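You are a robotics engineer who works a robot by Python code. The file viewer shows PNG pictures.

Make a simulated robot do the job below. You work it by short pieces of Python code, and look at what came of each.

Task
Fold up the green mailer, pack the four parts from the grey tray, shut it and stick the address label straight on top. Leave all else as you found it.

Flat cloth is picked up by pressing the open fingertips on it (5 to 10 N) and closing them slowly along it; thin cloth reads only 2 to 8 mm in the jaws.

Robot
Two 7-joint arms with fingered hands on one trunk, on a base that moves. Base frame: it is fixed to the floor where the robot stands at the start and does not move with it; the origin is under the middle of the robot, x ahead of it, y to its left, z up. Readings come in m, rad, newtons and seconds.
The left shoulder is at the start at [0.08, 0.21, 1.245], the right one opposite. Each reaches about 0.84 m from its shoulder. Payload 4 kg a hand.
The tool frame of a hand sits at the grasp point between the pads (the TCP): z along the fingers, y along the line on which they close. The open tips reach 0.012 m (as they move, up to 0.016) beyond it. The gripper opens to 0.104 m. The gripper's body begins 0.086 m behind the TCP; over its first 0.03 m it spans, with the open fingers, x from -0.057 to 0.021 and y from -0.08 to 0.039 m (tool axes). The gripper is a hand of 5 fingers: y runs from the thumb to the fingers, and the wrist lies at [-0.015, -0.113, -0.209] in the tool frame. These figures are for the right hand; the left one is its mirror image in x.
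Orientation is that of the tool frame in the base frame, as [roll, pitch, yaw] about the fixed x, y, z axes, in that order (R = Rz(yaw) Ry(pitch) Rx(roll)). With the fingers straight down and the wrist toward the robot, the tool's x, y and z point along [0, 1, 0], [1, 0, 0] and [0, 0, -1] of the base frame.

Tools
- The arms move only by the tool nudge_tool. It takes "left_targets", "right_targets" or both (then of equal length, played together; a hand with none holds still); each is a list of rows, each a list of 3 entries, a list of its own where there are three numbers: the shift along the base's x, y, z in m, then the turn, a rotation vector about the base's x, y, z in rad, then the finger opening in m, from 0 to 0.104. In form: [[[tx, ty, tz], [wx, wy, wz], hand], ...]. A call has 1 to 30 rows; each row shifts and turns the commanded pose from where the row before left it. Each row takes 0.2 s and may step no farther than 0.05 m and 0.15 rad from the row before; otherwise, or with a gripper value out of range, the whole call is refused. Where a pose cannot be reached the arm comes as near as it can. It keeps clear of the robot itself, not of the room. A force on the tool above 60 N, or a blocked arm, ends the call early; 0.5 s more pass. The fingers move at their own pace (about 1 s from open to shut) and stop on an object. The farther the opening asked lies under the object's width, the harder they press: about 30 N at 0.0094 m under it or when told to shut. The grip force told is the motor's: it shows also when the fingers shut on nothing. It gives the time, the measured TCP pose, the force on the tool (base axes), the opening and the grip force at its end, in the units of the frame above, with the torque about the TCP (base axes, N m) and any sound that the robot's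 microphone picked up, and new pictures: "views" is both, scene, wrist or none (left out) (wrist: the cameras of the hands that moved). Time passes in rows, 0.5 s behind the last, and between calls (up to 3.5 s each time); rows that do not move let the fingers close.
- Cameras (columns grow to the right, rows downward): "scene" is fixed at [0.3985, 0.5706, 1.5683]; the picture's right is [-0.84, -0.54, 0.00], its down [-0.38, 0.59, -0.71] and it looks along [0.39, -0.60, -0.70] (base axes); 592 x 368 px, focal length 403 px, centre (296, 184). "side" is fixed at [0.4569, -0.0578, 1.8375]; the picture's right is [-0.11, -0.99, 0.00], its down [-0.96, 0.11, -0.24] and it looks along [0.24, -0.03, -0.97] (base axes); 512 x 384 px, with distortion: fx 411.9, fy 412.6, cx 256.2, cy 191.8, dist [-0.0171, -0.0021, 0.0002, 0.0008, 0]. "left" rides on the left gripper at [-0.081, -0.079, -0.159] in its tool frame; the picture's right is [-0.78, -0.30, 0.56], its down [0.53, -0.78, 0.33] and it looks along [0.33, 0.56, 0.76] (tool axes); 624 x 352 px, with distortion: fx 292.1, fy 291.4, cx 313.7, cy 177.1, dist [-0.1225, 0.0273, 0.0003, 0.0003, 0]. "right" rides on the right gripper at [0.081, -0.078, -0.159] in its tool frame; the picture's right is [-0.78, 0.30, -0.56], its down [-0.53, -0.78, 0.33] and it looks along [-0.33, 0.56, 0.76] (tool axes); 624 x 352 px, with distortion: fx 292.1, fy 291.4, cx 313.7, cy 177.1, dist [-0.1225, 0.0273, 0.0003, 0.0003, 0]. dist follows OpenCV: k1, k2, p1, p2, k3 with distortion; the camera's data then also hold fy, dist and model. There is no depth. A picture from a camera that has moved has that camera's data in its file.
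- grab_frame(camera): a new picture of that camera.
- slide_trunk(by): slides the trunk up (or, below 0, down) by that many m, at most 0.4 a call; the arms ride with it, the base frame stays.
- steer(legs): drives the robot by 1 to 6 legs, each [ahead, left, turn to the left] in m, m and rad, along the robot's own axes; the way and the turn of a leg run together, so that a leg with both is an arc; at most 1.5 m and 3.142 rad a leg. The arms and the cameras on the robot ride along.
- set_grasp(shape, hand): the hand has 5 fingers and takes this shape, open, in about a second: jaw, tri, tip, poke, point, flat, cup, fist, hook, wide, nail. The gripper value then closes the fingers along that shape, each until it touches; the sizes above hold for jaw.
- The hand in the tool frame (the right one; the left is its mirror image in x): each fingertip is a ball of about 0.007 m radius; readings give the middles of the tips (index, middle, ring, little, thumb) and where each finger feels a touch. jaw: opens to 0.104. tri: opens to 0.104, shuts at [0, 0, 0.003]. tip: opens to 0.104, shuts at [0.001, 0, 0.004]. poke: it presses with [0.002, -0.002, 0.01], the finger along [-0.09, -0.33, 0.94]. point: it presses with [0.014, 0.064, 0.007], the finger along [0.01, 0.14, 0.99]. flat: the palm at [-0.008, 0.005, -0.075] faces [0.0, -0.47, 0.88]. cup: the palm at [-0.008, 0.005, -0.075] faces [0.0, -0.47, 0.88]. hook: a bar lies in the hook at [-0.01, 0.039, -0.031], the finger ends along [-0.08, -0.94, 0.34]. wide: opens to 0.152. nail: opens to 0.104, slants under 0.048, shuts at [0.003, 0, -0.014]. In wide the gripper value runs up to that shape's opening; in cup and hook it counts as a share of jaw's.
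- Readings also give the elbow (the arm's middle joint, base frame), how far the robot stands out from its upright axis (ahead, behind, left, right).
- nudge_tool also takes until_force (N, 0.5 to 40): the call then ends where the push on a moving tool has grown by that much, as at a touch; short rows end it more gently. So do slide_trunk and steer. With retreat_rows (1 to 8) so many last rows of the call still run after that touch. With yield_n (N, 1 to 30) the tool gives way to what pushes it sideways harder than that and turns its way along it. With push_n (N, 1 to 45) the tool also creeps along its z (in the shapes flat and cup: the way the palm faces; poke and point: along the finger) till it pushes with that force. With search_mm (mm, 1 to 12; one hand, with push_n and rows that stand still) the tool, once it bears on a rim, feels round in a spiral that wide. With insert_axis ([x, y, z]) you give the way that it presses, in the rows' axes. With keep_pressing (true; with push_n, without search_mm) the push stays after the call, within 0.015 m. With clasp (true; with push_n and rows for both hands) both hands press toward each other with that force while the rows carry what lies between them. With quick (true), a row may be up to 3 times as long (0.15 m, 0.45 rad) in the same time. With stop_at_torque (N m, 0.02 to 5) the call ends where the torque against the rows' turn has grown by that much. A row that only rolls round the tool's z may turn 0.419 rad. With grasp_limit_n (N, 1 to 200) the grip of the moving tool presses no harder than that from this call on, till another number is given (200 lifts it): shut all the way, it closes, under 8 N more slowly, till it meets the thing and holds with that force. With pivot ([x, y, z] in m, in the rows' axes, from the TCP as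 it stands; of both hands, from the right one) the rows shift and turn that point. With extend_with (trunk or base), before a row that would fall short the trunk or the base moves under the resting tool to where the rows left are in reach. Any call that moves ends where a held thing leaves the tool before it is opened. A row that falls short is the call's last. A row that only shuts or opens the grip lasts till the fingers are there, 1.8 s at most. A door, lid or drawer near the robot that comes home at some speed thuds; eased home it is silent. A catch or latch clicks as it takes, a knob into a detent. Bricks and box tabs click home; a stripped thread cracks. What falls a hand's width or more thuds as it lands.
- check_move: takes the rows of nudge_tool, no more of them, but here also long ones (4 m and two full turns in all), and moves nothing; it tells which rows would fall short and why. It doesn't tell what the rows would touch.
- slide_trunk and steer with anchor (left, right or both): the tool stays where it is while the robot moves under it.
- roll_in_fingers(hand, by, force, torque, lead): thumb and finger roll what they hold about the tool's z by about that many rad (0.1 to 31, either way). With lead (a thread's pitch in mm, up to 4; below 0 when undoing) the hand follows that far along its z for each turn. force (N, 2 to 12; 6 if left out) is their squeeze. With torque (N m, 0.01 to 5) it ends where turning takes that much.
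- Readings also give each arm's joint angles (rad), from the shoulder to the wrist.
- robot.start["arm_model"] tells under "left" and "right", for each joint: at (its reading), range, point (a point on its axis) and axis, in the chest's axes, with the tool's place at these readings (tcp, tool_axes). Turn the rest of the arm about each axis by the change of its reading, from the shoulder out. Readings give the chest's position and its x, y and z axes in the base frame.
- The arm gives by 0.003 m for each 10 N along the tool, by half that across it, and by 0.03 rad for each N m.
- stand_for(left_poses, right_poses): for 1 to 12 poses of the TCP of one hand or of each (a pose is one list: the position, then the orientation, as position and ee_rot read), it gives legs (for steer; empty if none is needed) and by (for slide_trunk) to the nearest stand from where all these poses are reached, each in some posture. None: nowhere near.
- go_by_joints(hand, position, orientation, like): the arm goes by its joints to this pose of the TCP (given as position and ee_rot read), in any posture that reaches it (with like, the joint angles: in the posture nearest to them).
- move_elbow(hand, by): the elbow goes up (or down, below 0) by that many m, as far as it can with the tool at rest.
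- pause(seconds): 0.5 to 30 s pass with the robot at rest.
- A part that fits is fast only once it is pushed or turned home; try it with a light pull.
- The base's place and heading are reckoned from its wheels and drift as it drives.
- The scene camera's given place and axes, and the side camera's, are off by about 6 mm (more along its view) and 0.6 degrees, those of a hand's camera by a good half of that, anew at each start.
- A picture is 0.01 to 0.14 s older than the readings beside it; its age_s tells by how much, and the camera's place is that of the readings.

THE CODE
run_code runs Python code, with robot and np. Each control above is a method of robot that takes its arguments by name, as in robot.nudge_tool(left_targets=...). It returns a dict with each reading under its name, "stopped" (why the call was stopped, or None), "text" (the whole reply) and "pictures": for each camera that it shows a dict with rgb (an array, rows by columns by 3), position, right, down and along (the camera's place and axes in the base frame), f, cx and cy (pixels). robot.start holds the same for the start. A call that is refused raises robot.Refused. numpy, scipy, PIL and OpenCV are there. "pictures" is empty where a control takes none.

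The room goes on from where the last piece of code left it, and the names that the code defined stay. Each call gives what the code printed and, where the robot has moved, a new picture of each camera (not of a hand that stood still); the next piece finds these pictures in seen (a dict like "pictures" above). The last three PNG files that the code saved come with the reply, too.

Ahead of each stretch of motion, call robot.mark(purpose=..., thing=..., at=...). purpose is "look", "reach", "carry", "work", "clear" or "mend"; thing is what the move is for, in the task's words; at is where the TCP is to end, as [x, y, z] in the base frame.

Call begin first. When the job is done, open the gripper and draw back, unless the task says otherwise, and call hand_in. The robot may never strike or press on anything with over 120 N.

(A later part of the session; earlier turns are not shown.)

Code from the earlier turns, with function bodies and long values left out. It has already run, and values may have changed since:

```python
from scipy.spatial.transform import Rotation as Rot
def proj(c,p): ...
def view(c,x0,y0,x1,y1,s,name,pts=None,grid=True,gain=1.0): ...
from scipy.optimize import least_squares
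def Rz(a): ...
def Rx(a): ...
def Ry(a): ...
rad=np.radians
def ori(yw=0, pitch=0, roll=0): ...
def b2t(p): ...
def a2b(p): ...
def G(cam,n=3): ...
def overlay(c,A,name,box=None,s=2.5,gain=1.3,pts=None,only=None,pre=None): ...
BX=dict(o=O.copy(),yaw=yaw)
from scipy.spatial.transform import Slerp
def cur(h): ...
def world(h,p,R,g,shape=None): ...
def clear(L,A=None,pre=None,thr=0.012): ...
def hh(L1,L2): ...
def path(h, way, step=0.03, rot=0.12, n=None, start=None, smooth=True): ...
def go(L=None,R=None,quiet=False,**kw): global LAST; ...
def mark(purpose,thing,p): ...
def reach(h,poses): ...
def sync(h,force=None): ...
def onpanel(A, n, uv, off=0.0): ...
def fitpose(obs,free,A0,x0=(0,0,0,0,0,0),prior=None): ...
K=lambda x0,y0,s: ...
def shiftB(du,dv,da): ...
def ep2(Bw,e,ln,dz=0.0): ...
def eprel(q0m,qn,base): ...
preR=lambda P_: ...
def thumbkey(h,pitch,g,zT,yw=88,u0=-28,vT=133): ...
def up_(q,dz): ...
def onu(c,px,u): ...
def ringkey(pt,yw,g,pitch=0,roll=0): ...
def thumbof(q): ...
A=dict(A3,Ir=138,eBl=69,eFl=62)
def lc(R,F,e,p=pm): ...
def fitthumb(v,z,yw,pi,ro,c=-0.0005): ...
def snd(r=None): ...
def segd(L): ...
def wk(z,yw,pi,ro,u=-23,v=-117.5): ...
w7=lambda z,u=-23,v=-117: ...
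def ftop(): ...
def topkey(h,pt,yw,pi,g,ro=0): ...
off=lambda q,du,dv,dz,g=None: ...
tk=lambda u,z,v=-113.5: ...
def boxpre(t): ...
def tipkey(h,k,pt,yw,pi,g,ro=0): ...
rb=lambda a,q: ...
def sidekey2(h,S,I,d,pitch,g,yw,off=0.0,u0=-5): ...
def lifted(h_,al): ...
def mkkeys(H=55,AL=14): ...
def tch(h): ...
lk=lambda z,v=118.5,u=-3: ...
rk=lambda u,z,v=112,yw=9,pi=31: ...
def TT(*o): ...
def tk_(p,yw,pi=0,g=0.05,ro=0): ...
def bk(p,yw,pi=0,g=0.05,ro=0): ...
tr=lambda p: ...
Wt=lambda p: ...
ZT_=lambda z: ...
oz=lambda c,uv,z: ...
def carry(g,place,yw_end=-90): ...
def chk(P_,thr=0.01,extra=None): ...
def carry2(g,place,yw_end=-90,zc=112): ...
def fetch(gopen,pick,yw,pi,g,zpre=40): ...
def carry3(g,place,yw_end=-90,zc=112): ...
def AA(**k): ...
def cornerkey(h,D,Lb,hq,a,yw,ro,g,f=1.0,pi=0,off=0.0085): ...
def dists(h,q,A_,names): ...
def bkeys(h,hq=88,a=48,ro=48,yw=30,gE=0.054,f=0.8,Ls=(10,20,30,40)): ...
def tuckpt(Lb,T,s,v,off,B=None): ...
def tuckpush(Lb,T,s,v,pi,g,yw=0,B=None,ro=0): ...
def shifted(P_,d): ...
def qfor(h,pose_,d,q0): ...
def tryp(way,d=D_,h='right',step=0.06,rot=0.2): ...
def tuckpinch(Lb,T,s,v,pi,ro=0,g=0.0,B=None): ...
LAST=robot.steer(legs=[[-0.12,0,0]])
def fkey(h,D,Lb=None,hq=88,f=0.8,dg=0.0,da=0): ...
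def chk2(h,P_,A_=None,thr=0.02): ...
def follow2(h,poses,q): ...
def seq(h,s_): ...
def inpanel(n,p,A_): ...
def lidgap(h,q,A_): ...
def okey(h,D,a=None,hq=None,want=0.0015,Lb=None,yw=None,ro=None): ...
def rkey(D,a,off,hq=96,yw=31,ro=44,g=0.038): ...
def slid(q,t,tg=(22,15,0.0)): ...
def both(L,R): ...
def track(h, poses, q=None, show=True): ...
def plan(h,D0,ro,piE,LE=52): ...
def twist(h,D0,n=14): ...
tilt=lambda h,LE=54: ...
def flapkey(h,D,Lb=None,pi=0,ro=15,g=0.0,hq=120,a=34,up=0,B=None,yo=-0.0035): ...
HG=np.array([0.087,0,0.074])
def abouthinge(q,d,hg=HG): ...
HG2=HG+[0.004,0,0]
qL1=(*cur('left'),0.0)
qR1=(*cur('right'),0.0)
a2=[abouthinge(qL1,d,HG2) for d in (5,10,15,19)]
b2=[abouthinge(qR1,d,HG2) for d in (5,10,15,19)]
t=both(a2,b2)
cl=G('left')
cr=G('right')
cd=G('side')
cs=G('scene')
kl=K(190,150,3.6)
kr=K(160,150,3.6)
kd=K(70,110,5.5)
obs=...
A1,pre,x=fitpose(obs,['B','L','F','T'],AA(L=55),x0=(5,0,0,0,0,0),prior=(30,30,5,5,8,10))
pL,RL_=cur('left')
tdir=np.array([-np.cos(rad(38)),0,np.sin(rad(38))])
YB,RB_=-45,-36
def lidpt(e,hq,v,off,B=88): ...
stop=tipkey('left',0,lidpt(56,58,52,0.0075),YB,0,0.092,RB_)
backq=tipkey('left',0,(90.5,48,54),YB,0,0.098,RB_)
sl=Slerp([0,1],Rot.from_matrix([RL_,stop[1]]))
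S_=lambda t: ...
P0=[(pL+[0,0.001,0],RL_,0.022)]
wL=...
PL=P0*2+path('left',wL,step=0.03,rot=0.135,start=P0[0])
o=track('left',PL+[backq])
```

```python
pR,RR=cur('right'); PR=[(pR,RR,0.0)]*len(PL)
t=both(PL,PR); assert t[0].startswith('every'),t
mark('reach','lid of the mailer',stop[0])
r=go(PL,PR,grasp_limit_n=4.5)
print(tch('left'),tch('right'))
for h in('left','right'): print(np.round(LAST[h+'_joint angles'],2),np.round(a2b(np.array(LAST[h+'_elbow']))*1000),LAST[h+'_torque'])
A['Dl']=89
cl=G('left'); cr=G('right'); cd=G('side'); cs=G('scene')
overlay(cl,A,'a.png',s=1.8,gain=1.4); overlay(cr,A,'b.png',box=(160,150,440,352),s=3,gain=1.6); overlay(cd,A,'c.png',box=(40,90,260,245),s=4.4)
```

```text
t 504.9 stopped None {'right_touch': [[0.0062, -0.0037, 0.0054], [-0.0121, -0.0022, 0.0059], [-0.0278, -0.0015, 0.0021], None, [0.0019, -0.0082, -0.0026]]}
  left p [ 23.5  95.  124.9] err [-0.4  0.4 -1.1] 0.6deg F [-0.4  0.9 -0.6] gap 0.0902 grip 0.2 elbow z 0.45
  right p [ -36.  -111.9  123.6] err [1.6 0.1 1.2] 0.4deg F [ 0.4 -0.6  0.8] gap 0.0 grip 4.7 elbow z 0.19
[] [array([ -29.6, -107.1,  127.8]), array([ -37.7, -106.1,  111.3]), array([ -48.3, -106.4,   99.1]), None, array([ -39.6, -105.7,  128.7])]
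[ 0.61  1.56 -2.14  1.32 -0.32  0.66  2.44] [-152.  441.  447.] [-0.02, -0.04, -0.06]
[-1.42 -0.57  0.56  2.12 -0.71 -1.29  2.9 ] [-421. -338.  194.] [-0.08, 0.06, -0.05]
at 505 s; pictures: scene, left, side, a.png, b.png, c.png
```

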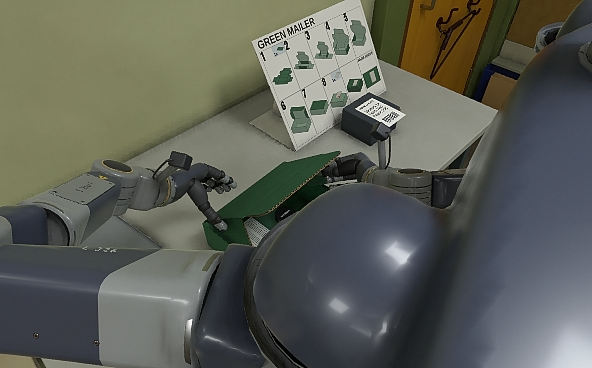

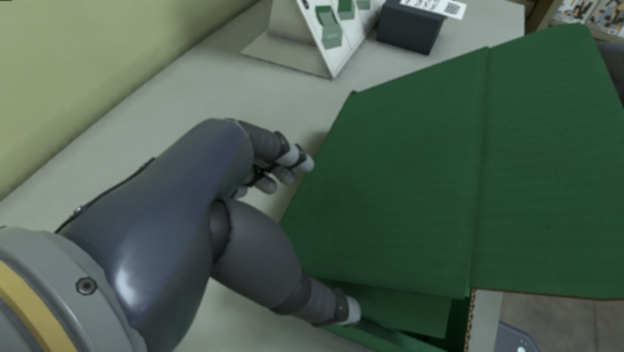

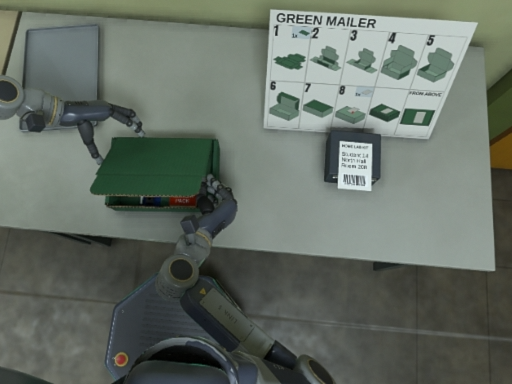

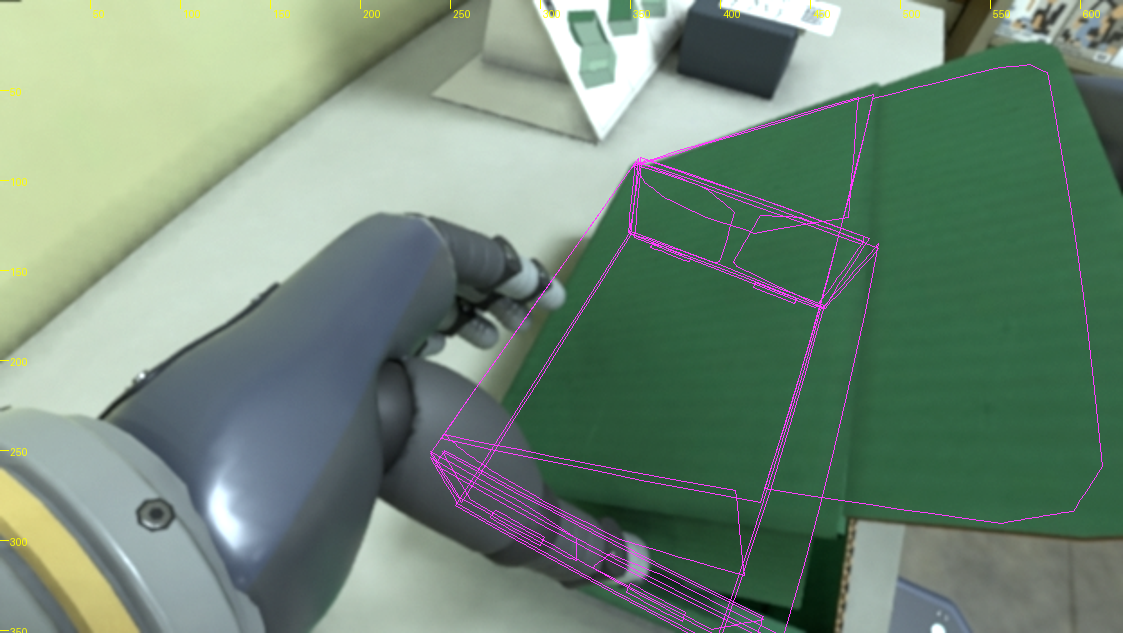

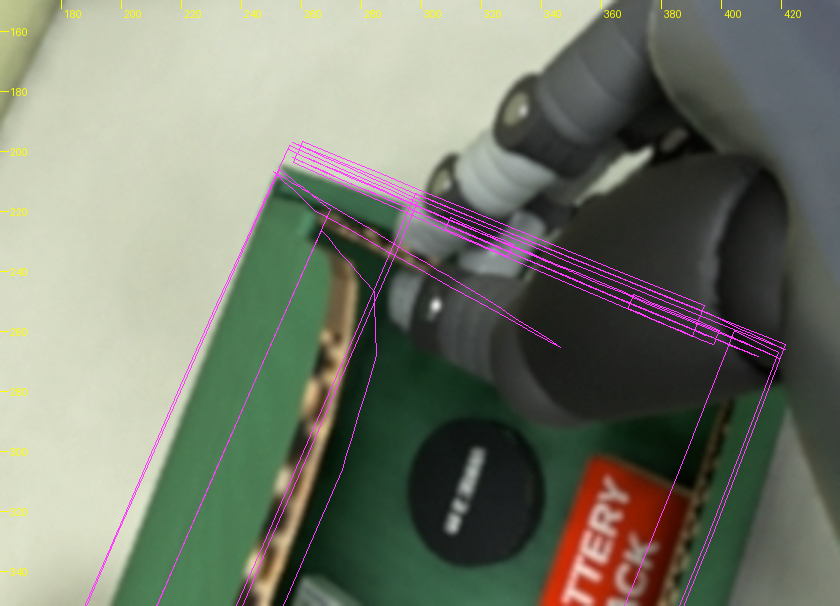

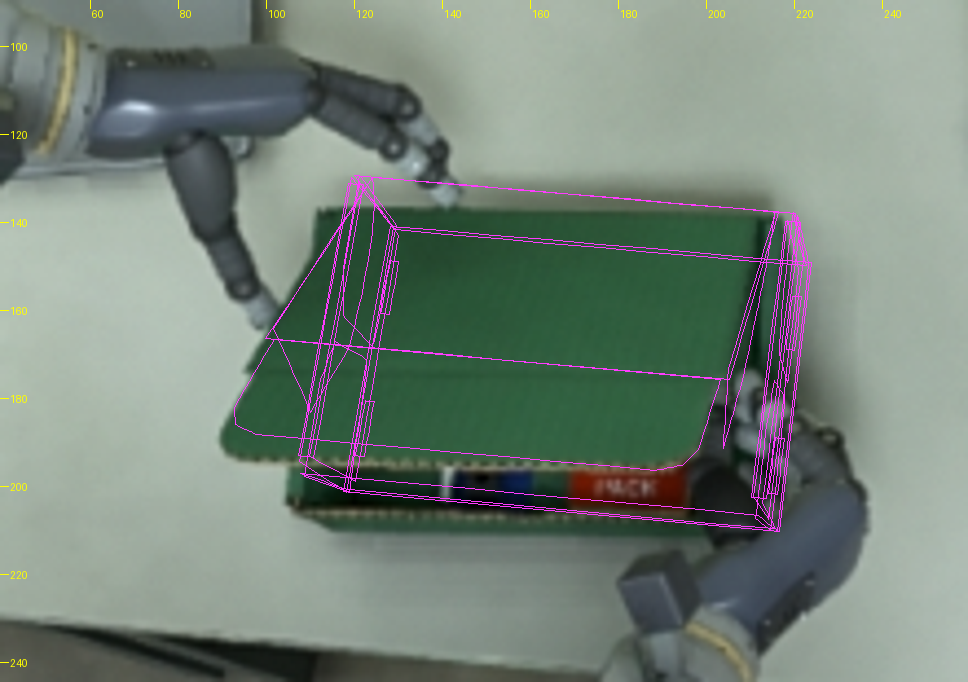

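```python
view(cl,260,0,624,352,2.8,'a.png',gain=1.5); view(cd,70,115,250,235,5.5,'b.png',gain=1.4); view(cs,190,140,350,270,6,'c.png',gain=1.4)
```

```text
at 505 s; pictures: a.png, b.png, c.png
```

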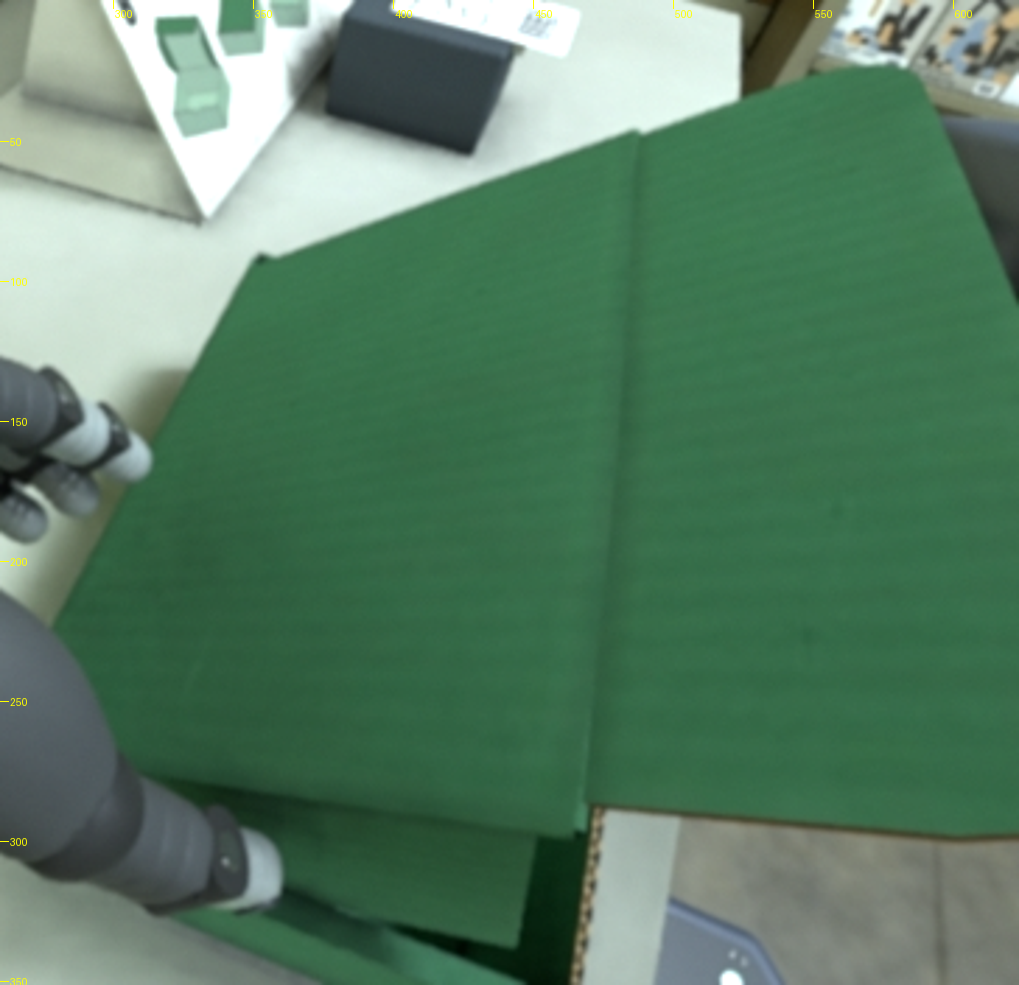

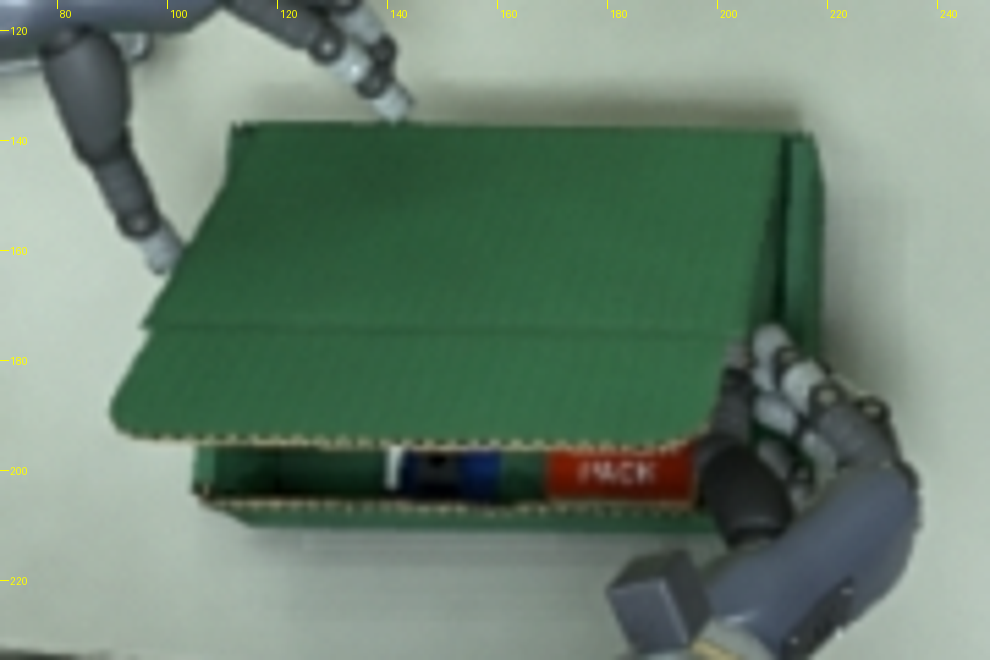

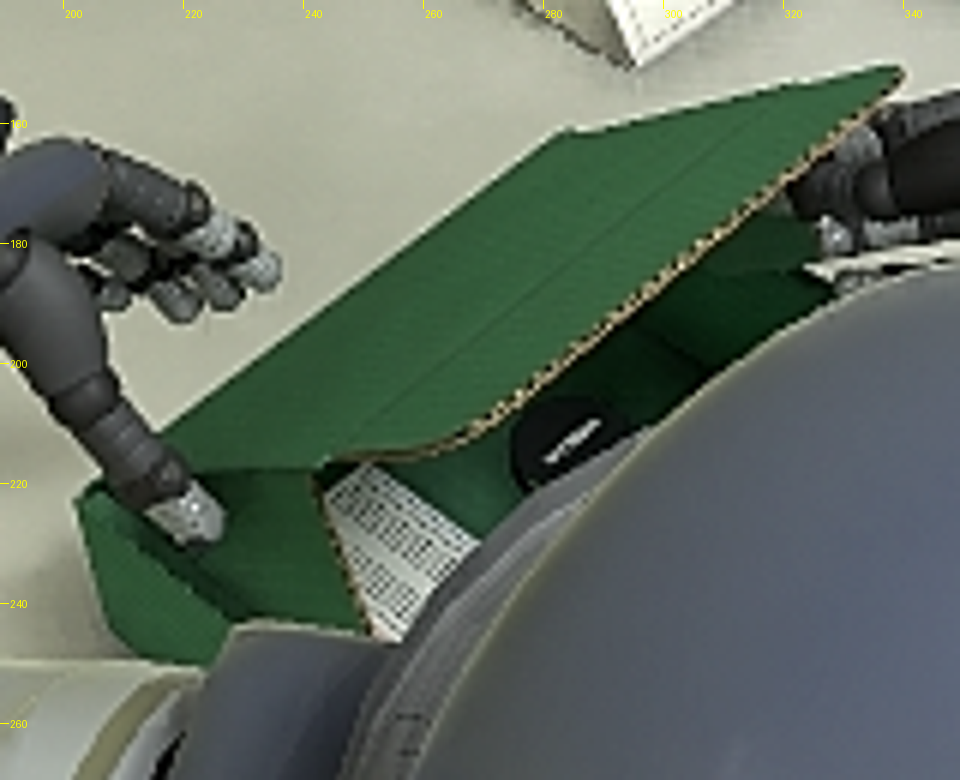

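```python
def fit2(obs,free,A0,x0=(0,0,0,0,0,0),prior=(30,30,0.7,0.3,0.3,10),show=True):
    def mk(x):
        A_=dict(A0); A_.update(zip(free,x[6:])); R=Rz(rad(x[5]))@Ry(rad(x[4]))@Rx(rad(x[3])); return A_,(lambda P_:P_@R.T+np.array(x[:3])/1000)
    def rs(x):
        A_,pre=mk(x); r=[]
        for o in obs:
            c,n,uv,px=o[:4]; off=o[4]/1000 if len(o)>4 else 0.0
            X=b2t(pre(onpanel(A_,n,np.array(uv)/1000,off))); w=min(1.0,max(0.3,np.linalg.norm(X-c['position'])/c['f']*1000/1.2))
            r+=list((proj(c,X)[0]-px)*w)
        r+=[(x[6+i]-A0.get(k,0))/15 for i,k in enumerate(free)]+list((x[:6]-np.array(x0))/np.array(prior))
        return np.array(r)
    s=least_squares(rs,np.r_[x0,[A0.get(k,0) for k in free]],loss='soft_l1'); A_,pre=mk(s.x)
    print('pose',np.round(s.x[:6],1),{k:round(float(A_[k]),1) for k in free},'rms',round(float(np.sqrt(np.mean(s.fun**2))),2))
    if show: print(np.round(np.hypot(s.fun[0:2*len(obs):2],s.fun[1:2*len(obs):2]),1))
    return A_,pre,s.x
kl=K(260,0,2.8); kd=K(70,115,5.5); ks=K(190,140,6)
obs=[(cl,'L',(308,-111),kl(637,130)),(cl,'L',(154,-111),kl(276,258)),(cl,'L',(308,111),kl(578,832)),(cl,'T',(308,107),kl(588,803)),(cl,'Dl',(279,178),kl(516,946)),(cl,'Dl',(301,111),kl(535,838)),(cl,'T',(372,-101),kl(898,67)),
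 (cd,'B',(154,120),kd(232,123)),(cd,'B',(154,-120),kd(810,132)),(cd,'L',(308,111),kd(141,327)),(cd,'T',(372,101),kd(115,428)),(cd,'T',(372,-101),kd(694,436)),(cd,'F',(-154,120),kd(200,502)),(cd,'F',(-79,120),kd(252,527)),
 (cs,'B',(154,-120),ks(563,129)),(cs,'Sl',(79,198),ks(74,500)),(cs,'Sl',(79,123),ks(110,622)),(cs,'L',(308,111),ks(324,463)),(cs,'L',(308,-111),ks(795,84)),(cs,'T',(372,-101),ks(897,66))]
A1,pre,x=fit2(obs,['B','L','F','T','Dl'],A,x0=(-8,6,0,0,0,4))
overlay(cl,A1,'a.png',box=(260,0,624,352),s=2.5,pre=pre,gain=1.4); overlay(cd,A1,'c.png',box=(70,115,250,235),s=5,pre=pre)
```

```text
pose [-10.3   5.3   2.1   0.   -0.1   4.4] {'B': 90.5, 'L': 49.9, 'F': 85.0, 'T': 0.3, 'Dl': 88.8} rms 1.55
[2.2 8.8 0.6 1.2 1.6 1.1 1.  2.  1.7 1.  0.3 1.2 0.7 2.5 1.  0.4 1.6 0.7 0.3 1.6]
at 505 s; pictures: a.png, c.png
```

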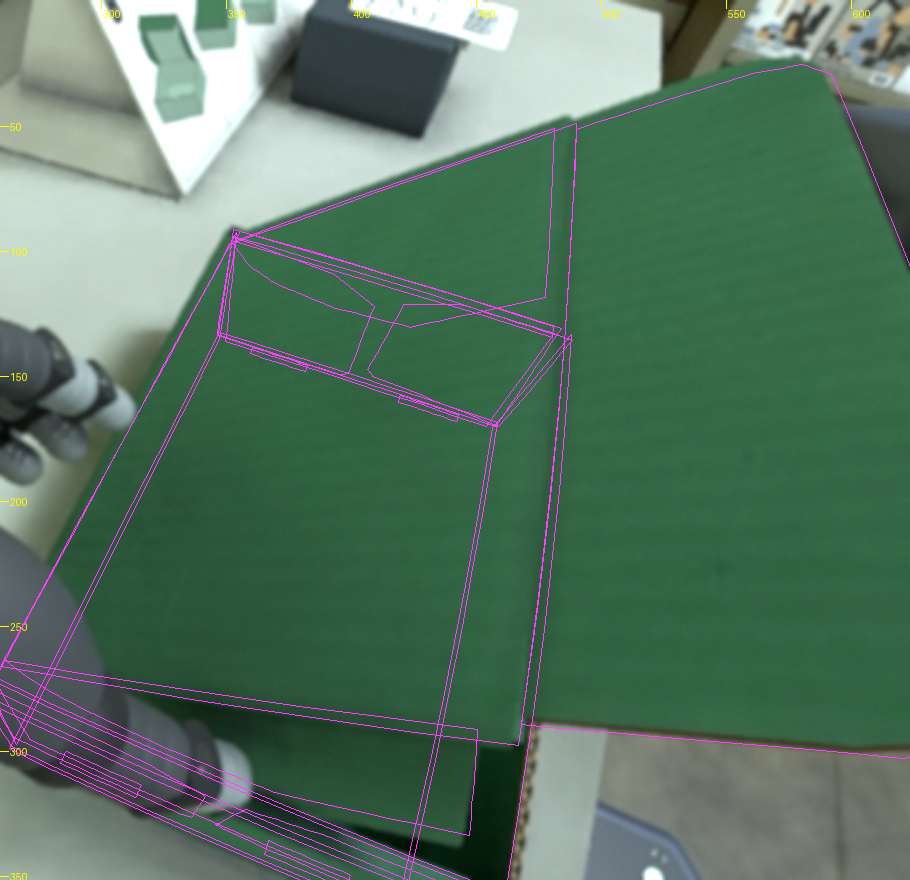

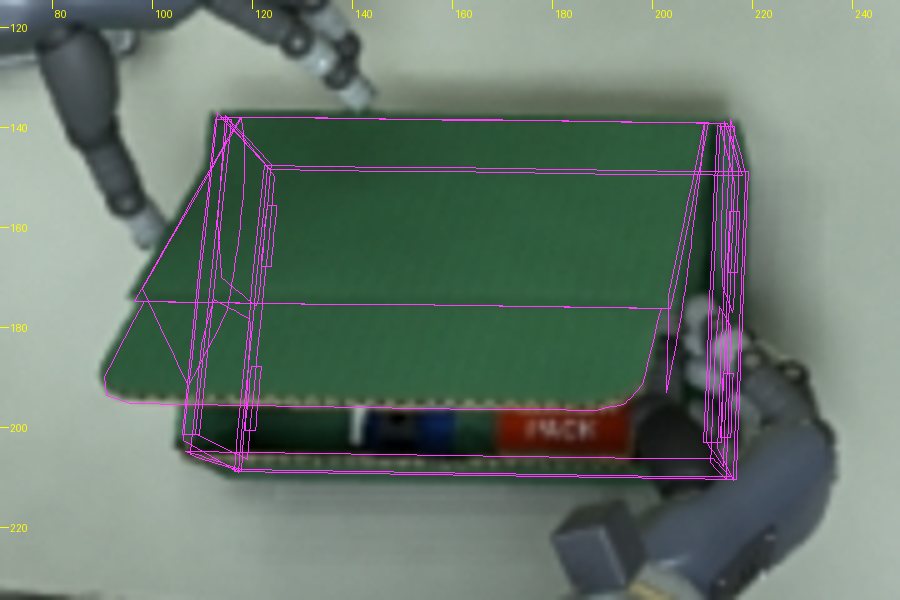

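```python
shiftB(x[0],x[1],x[5]); BX['o']=BX['o']+[0,0,0.0015]; A.update(B=90,L=50.4,Dl=89,Dr=92,F=85,T=0.5)
def tuckA(e,T,B=90): return AA(B=B,L=180-e-B,T=T,Dl=89,Dr=89)
def tpinch(e,T,pi,s=52,v=45,g=0.0,ro=0,out=0,yo=None):
    A_=tuckA(e,T); pt=onpanel(A_,'T',((308+s+out)/1000,v/1000),-0.0012); R=ori(0,pi,ro)
    yo=-0.0035 if yo is None else yo
    return (pt-R@[0,yo,0.003],R,g),A_
def tpush(e,T,pi,g,s=48,v=45,ro=0):
    A_=tuckA(e,T); pt=onpanel(A_,'T',((308+s)/1000,v/1000),0.0055); R=ori(0,pi,ro)
    return (pt-R@[0,0.0065+g/2,0.004],R,g),A_
sync('right',[0,0,0]); sync('left',[0,0,0])
pR,RR=cur('right'); tdir=np.array([-np.cos(rad(40)),0,np.sin(rad(40))])
preT=tpinch(53,1,42,out=45,g=0.05,yo=0)[0]
sl=Slerp([0,1],Rot.from_matrix([RR,preT[1]])); S_=lambda t:sl(t).as_matrix()
P0=[(pR,RR,0.024)]*2
wR=[(pR+tdir*0.04+[0,-0.002,0],RR,0.026),(pR+tdir*0.085+[0,-0.012,0.004],S_(0.15),0.03),(np.array([-0.125,-0.10,0.225]),S_(0.45),0.038),(np.array([-0.108,-0.03,0.26]),S_(0.8),0.046),preT]
PR=P0+path('right',wR,step=0.032,rot=0.135,start=P0[0])
stop=tipkey('left',0,lidpt(56,58,52,0.0075,B=90),YB,0,0.092,RB_)
for q in PR:
    c1=clear(world('right',*q),tuckA(40,1),thr=0.014); c2=clear(world('right',*q),tuckA(56,1),thr=0.014)
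    print(np.round(q[0]*1000),c1,c2,hh(world('right',*q),world('left',*stop)))
FOLD=[tpinch(53,1,45),tpinch(53,20,62),tpinch(54,40,78),tpinch(54,58,88),tpinch(53,72,92),tpush(50,78,88,0.03),tpush(43,90,76,0.045,46),tpush(33,104,63,0.055,44),tpush(22,103,60,0.055,43)]
backq=tipkey('left',0,(89.5,48,54),YB,0,0.098,RB_)
for q,A_ in FOLD: print(np.round(q[0]*1000),clear(world('right',*q),A_,thr=0.02),hh(world('right',*q),world('left',*backq)))
F_=path('right',[k[0] for k in FOLD],step=0.03,rot=0.2,start=PR[-1])
print(reach('right',PR[::2]+F_))
o=track('right',PR+F_)
for i in list(range(0,len(o),4))+[-1]: print('   ',i,o[i][0],o[i][1],'%.2f/%d'%o[i][2],o[i][3])
```

```text
box [12.2 20.9 -1. ] 4.4
[ -35. -115.  122.] {'eFr': 'little 12', 'Dr': 'thumb 6', 'Sr': 'little 9', 'Pr': 'little 9', 'Ir': 'little 12'} {'eFr': 'little 12', 'Dr': 'thumb 6', 'Sr': 'little 9', 'Pr': 'little 9', 'Ir': 'little 12'} thumb-index 156
[ -35. -115.  122.] {'eFr': 'little 12', 'Dr': 'thumb 6', 'Sr': 'little 9', 'Pr': 'little 9', 'Ir': 'little 12'} {'eFr': 'little 12', 'Dr': 'thumb 6', 'Sr': 'little 9', 'Pr': 'little 9', 'Ir': 'little 12'} thumb-index 156
[ -57. -117.  141.] {'Dr': 'thumb 12'} {'Dr': 'thumb 11'} thumb-index 171
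[ -76. -120.  158.] {} {} thumb-index 188
[ -92. -123.  174.] {} {} thumb-index 204
[-103. -122.  187.] {} {} thumb-index 214
[-110. -116.  198.] {} {} thumb-index 219
[-116. -110.  209.] {} {} thumb-index 224
[-121. -102.  219.] {} {} thumb-index 228
[-122.  -91.  229.] {} {} thumb-index 227
[-120.  -77.  236.] {} {} thumb-index 223
[-116.  -63.  244.] {} {} thumb-thumb 217
[-112.  -48.  251.] {} {} thumb-thumb 210
[-107.  -31.  258.] {} {} index-cam 195
[-99.  -9. 264.] {} {} index-cam 167
[-87.  18. 270.] {} {} index-cam 134
[-76.  45. 275.] {} {} index-cam 99
[-45.  45. 242.] {'T': 'thumb -5'} index-cam 105
[-58.  45. 229.] {'T': 'thumb -5'} index-cam 112
[-64.  45. 215.] {'T': 'thumb -5'} index-cam 116
[-66.  45. 198.] {'T': 'thumb -5'} index-cam 121
[-66.  45. 183.] {'T': 'thumb -6'} index-cam 125
[-70.  45. 153.] {'T': 'index 1'} thumb-thumb 124
[-81.  45. 122.] {'F': 'thumb 8', 'T': 'middle 1'} thumb-thumb 119
[-90.  45.  89.] {'F': 'thumb 12', 'T': 'index 1'} index-thumb 118
[-97.  45.  62.] {'F': 'index 11', 'T': 'index 1'} index-thumb 111
['every row is in reach']
    0 [-1.19 -0.49  0.46  2.11 -0.74 -1.19  2.78] 0.0 0.22/7 [-464. -278.  181.]
    4 [-0.78 -0.65  0.07  2.36 -0.93 -1.14  2.51] 0.0 0.20/4 [-538. -269.  211.]
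    8 [-0.94 -0.73 -0.04  2.49 -1.18 -1.25  2.14] 0.0 0.07/4 [-526. -304.  226.]
    12 [-1.05 -0.46 -0.09  2.49 -1.23 -1.34  1.47] 0.0 0.08/4 [-470. -267.  177.]
    16 [-1.09  0.01 -0.09  2.3  -1.1  -1.37  0.74] 0.0 0.27/4 [-394. -155.  137.]
    20 [-1.08 -0.25 -0.06  2.04 -1.6  -1.04  1.39] 0.0 0.53/4 [-437. -220.  152.]
    24 [-1.27 -0.21  0.14  1.39 -2.33 -1.43  2.2 ] 0.0 0.53/5 [-420. -217.  149.]
    28 [-1.25 -0.3  -0.06  1.51 -1.83 -1.31  1.99] 0.0 0.62/1 [-428. -242.  157.]
    -1 [-1.25 -0.3  -0.06  1.51 -1.83 -1.31  1.99] 0.0 0.62/1 [-428. -242.  157.]
at 505 s; pictures: scene, side
```

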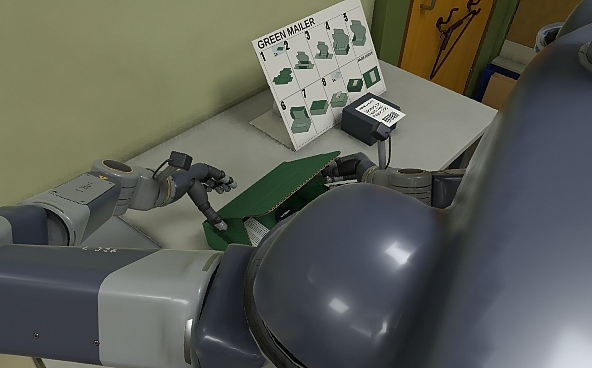

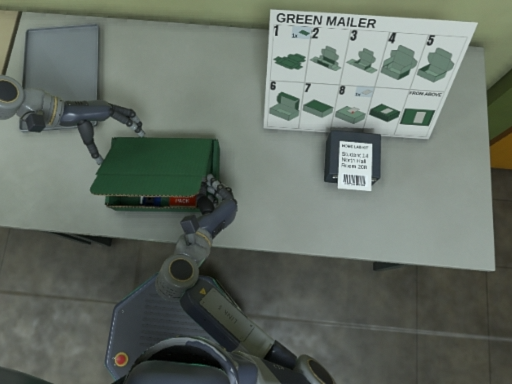

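```python
PL=path('left',[stop],n=2)
PR2=[(pR,RR,0.0)]+PR
t=both(PL,PR2); assert t[0].startswith('every'),t
mark('reach','tuck flap of the mailer',preT[0])
r=go(PL,PR2,grasp_limit_n=20)
print(tch('left'),tch('right'))
for h in('left','right'): print(np.round(LAST[h+'_joint angles'],2),np.round(a2b(np.array(LAST[h+'_elbow']))*1000))
A_=tuckA(54,1)
cl=G('left'); cr=G('right'); cd=G('side'); cs=G('scene')
overlay(cl,A_,'a.png',s=1.8,gain=1.4); overlay(cr,A_,'b.png',s=1.8,gain=1.4); overlay(cs,A_,'c.png',box=(170,110,370,290),s=4.6)
```

```text
t 509.6 stopped None {}
  left p [ 22.3  95.2 128.3] err [1.1 0.6 2.2] 0.4deg F [0.2 0.2 0.3] gap 0.0902 grip 0.0 elbow z 0.46
  right p [-77.   46.5 271.3] err [-1.5  1.5 -3.8] 0.4deg F [-0.2 -0.6  0.8] gap 0.0496 grip 0.0 elbow z 0.14
[] []
[ 0.7   1.59 -2.16  1.47 -0.32  0.52  2.47] [-117.  465.  456.]
[-1.53 -0.    0.34  2.3  -1.12 -1.38  0.76] [-398. -159.  138.]
at 510 s; pictures: scene, right, left, side, a.png, b.png, c.png
```

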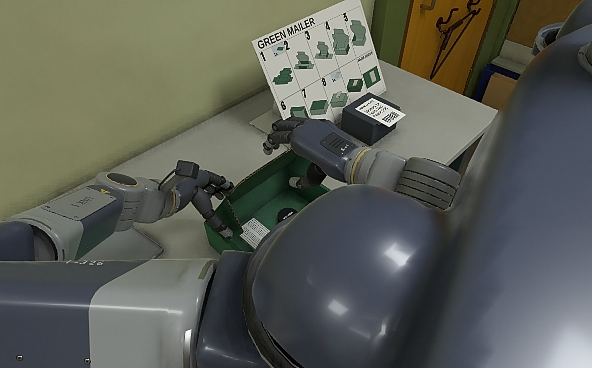

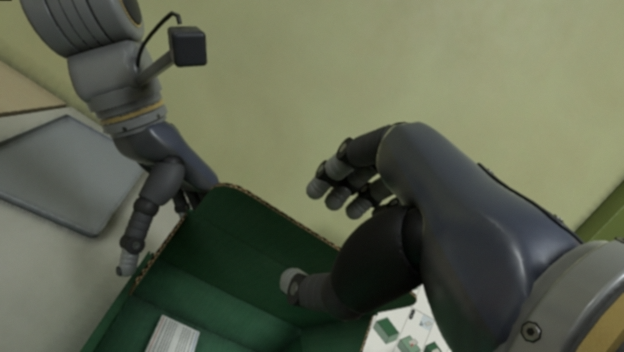

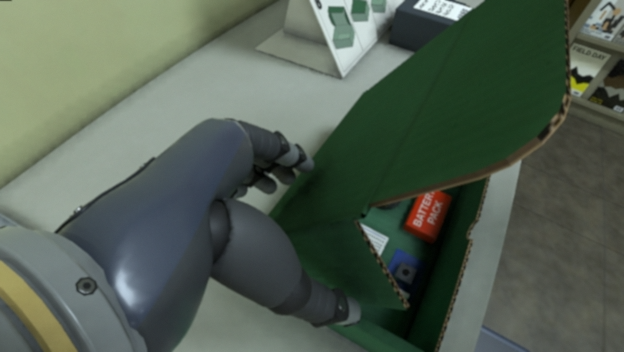

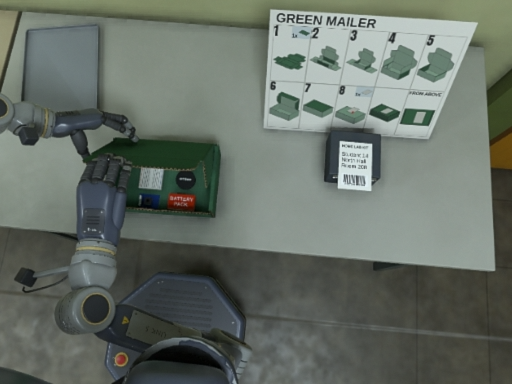

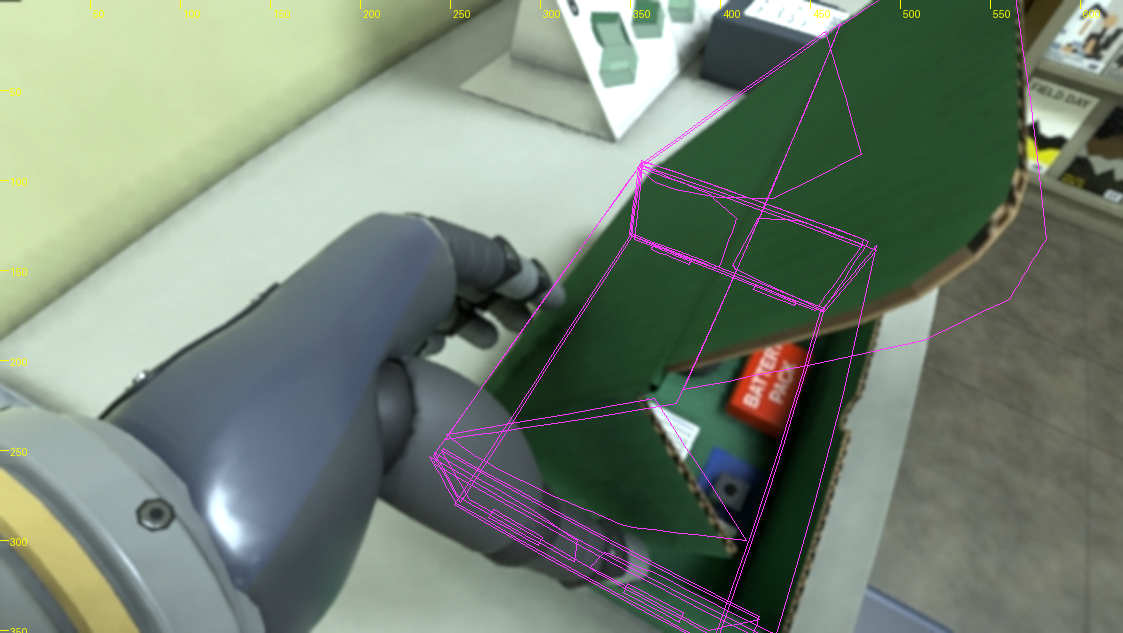

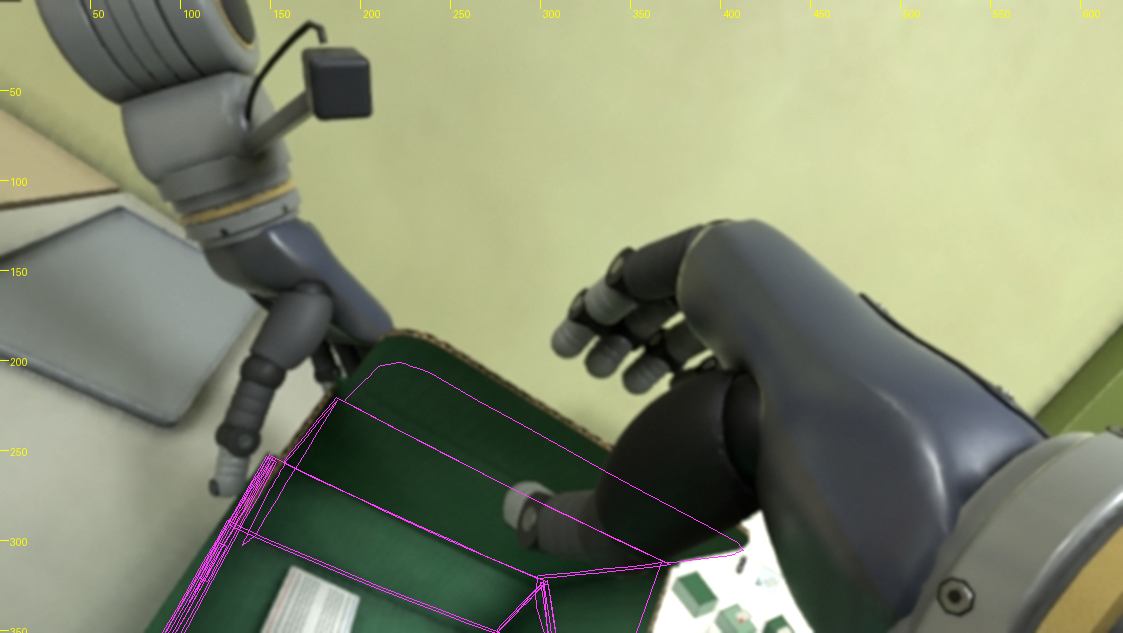

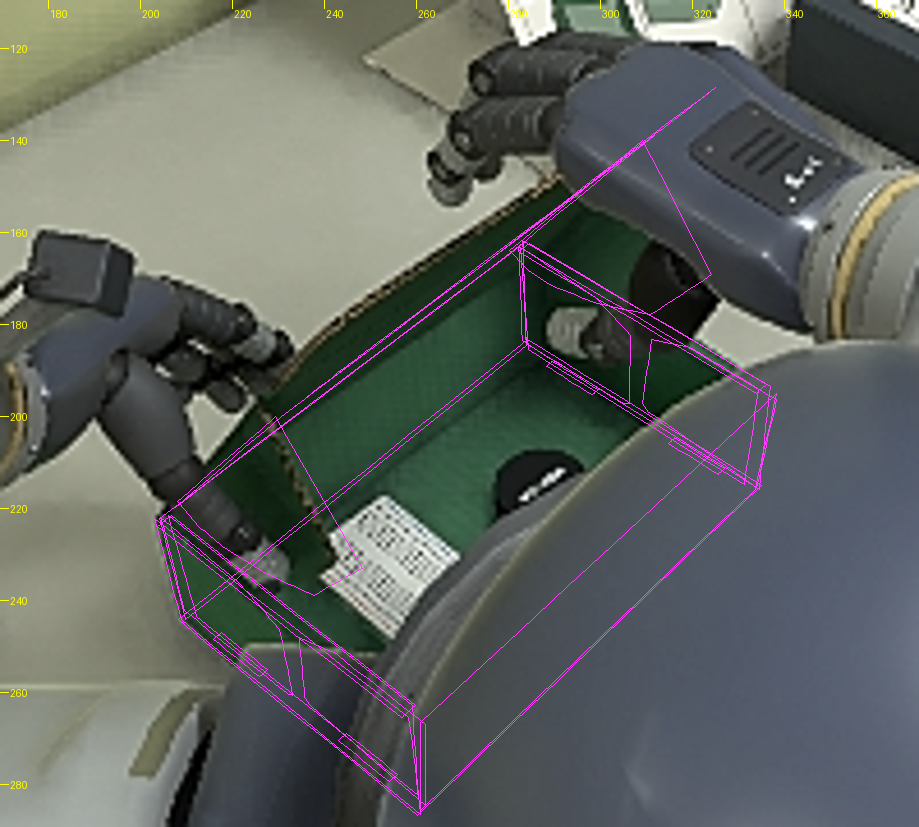

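```python
view(cl,260,0,624,352,2.8,'a.png',gain=1.6); view(cd,70,115,250,235,5.5,'b.png',gain=1.5); view(cr,60,160,430,352,2.9,'c.png',gain=2.0)
```

```text
at 510 s; pictures: a.png, b.png, c.png
```

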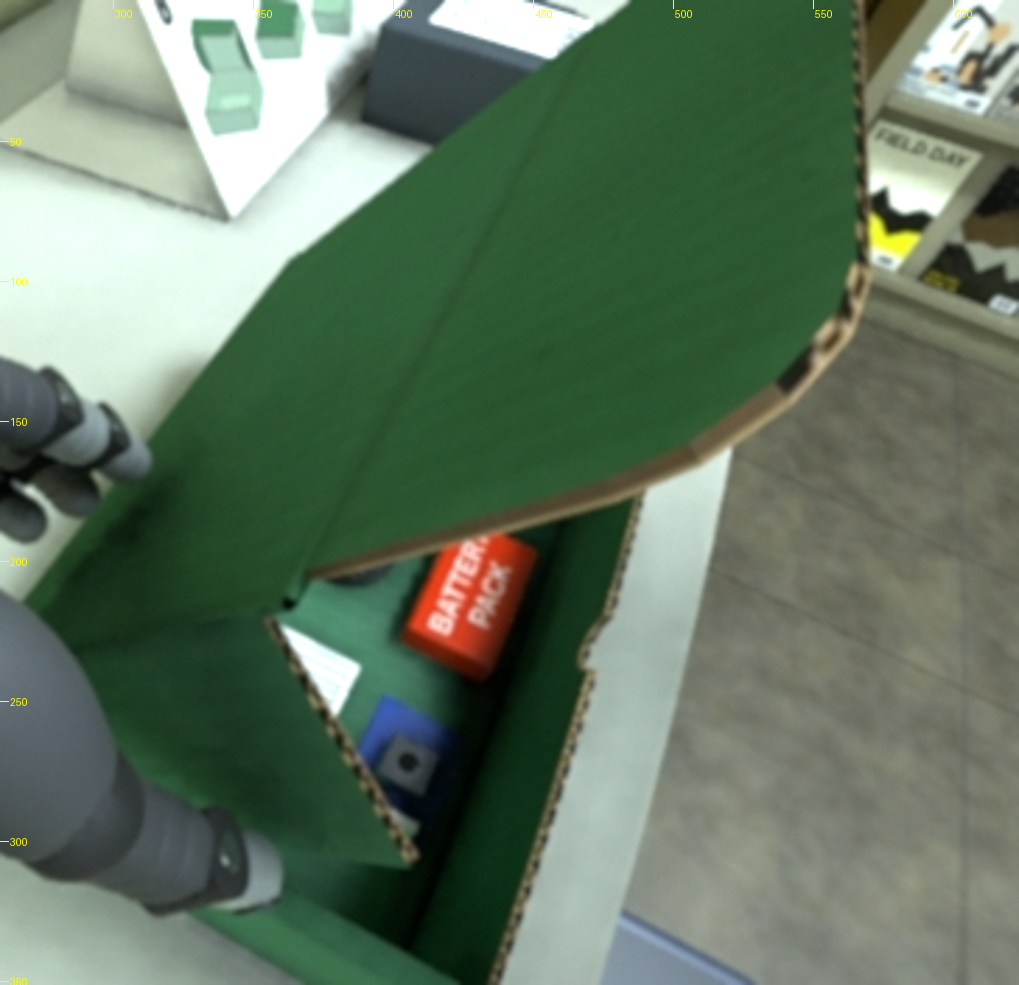

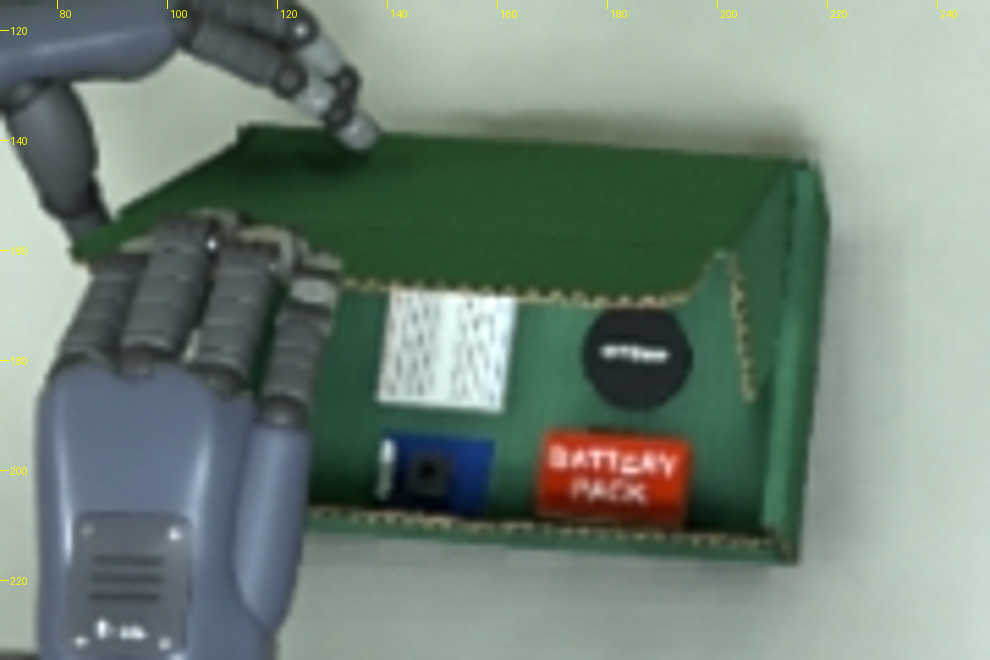

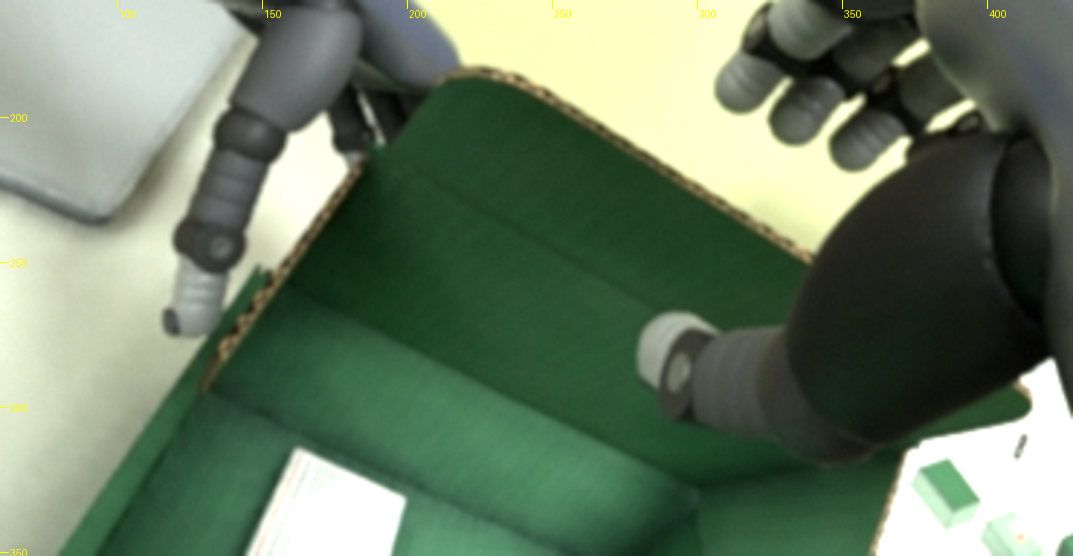

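```python
kl=K(260,0,2.8); kd=K(70,115,5.5); kr=K(60,160,2.9); ks=K(170,110,4.6)
m=-1.25
obs=[(cl,'L',(308,111),kl(290,605),m),(cl,'T',(308,107),kl(306,575),m),(cl,'Dl',(279,178),kl(412,860),m),(cl,'Dl',(301,111),kl(270,620),m),(cl,'T',(372,101),kl(836,345),m),(cl,'T',(377,90),kl(860,272),m),(cl,'B',(154,-120),kl(290,260)),(cl,'base',(-77,114),kl(408,950),-2.5),
 (cd,'B',(154,120),kd(240,127)),(cd,'B',(154,-120),kd(812,163)),(cd,'F',(-154,-120),kd(784,546),m),(cd,'F',(-79,-122),kd(798,563)),(cd,'Dr',(279,-178),kd(751,401),m),(cd,'T',(372,-101),kd(688,296),m),(cd,'T',(372,101),kd(75,258),m),(cd,'base',(79,-123),kd(830,222)),
 (cr,'Dl',(279,178),kr(204,388),m),(cr,'Dl',(301,111),kr(364,160),m),(cr,'T',(372,101),kr(456,72),m),(cr,'L',(154,-111),kr(697,486),-2.5),(cr,'Sl',(79,198),kr(258,264)),(cr,'Dr',(301,-111),kr(906,452),m),
 (cs,'Sl',(79,198),ks(158,516)),(cs,'Sl',(79,123),ks(182,620)),(cs,'base',(77,-114),ks(528,343),-2.5)]
A1,pre,x=fit2(obs,['B','L','F','T','Dl','Dr'],tuckA(59,1),x0=(-2,0,0,0,0,-2))
print('e',180-A1['B']-A1['L'])
overlay(cl,A1,'a.png',box=(260,0,624,352),s=2.5,pre=pre,gain=1.4); overlay(cr,A1,'b.png',box=(60,160,430,352),s=2.6,pre=pre,gain=1.8); overlay(cd,A1,'c.png',box=(70,115,250,235),s=5,pre=pre)
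```

```text
pose [-6.8  0.9  0.2  0.1  0.  -2.3] {'B': 89.8, 'L': 34.0, 'F': 81.7, 'T': -3.3, 'Dl': 85.5, 'Dr': 86.0} rms 2.56
[ 1.5  1.5  2.8  1.3  5.   0.2  1.7 15.1  1.7  2.   2.1  1.2  0.1  3.6  0.4  1.2  6.   2.6  6.7  0.2  2.   1.4  0.9  0.4  4. ]
e 56.2067237783998
at 510 s; pictures: a.png, b.png, c.png
```

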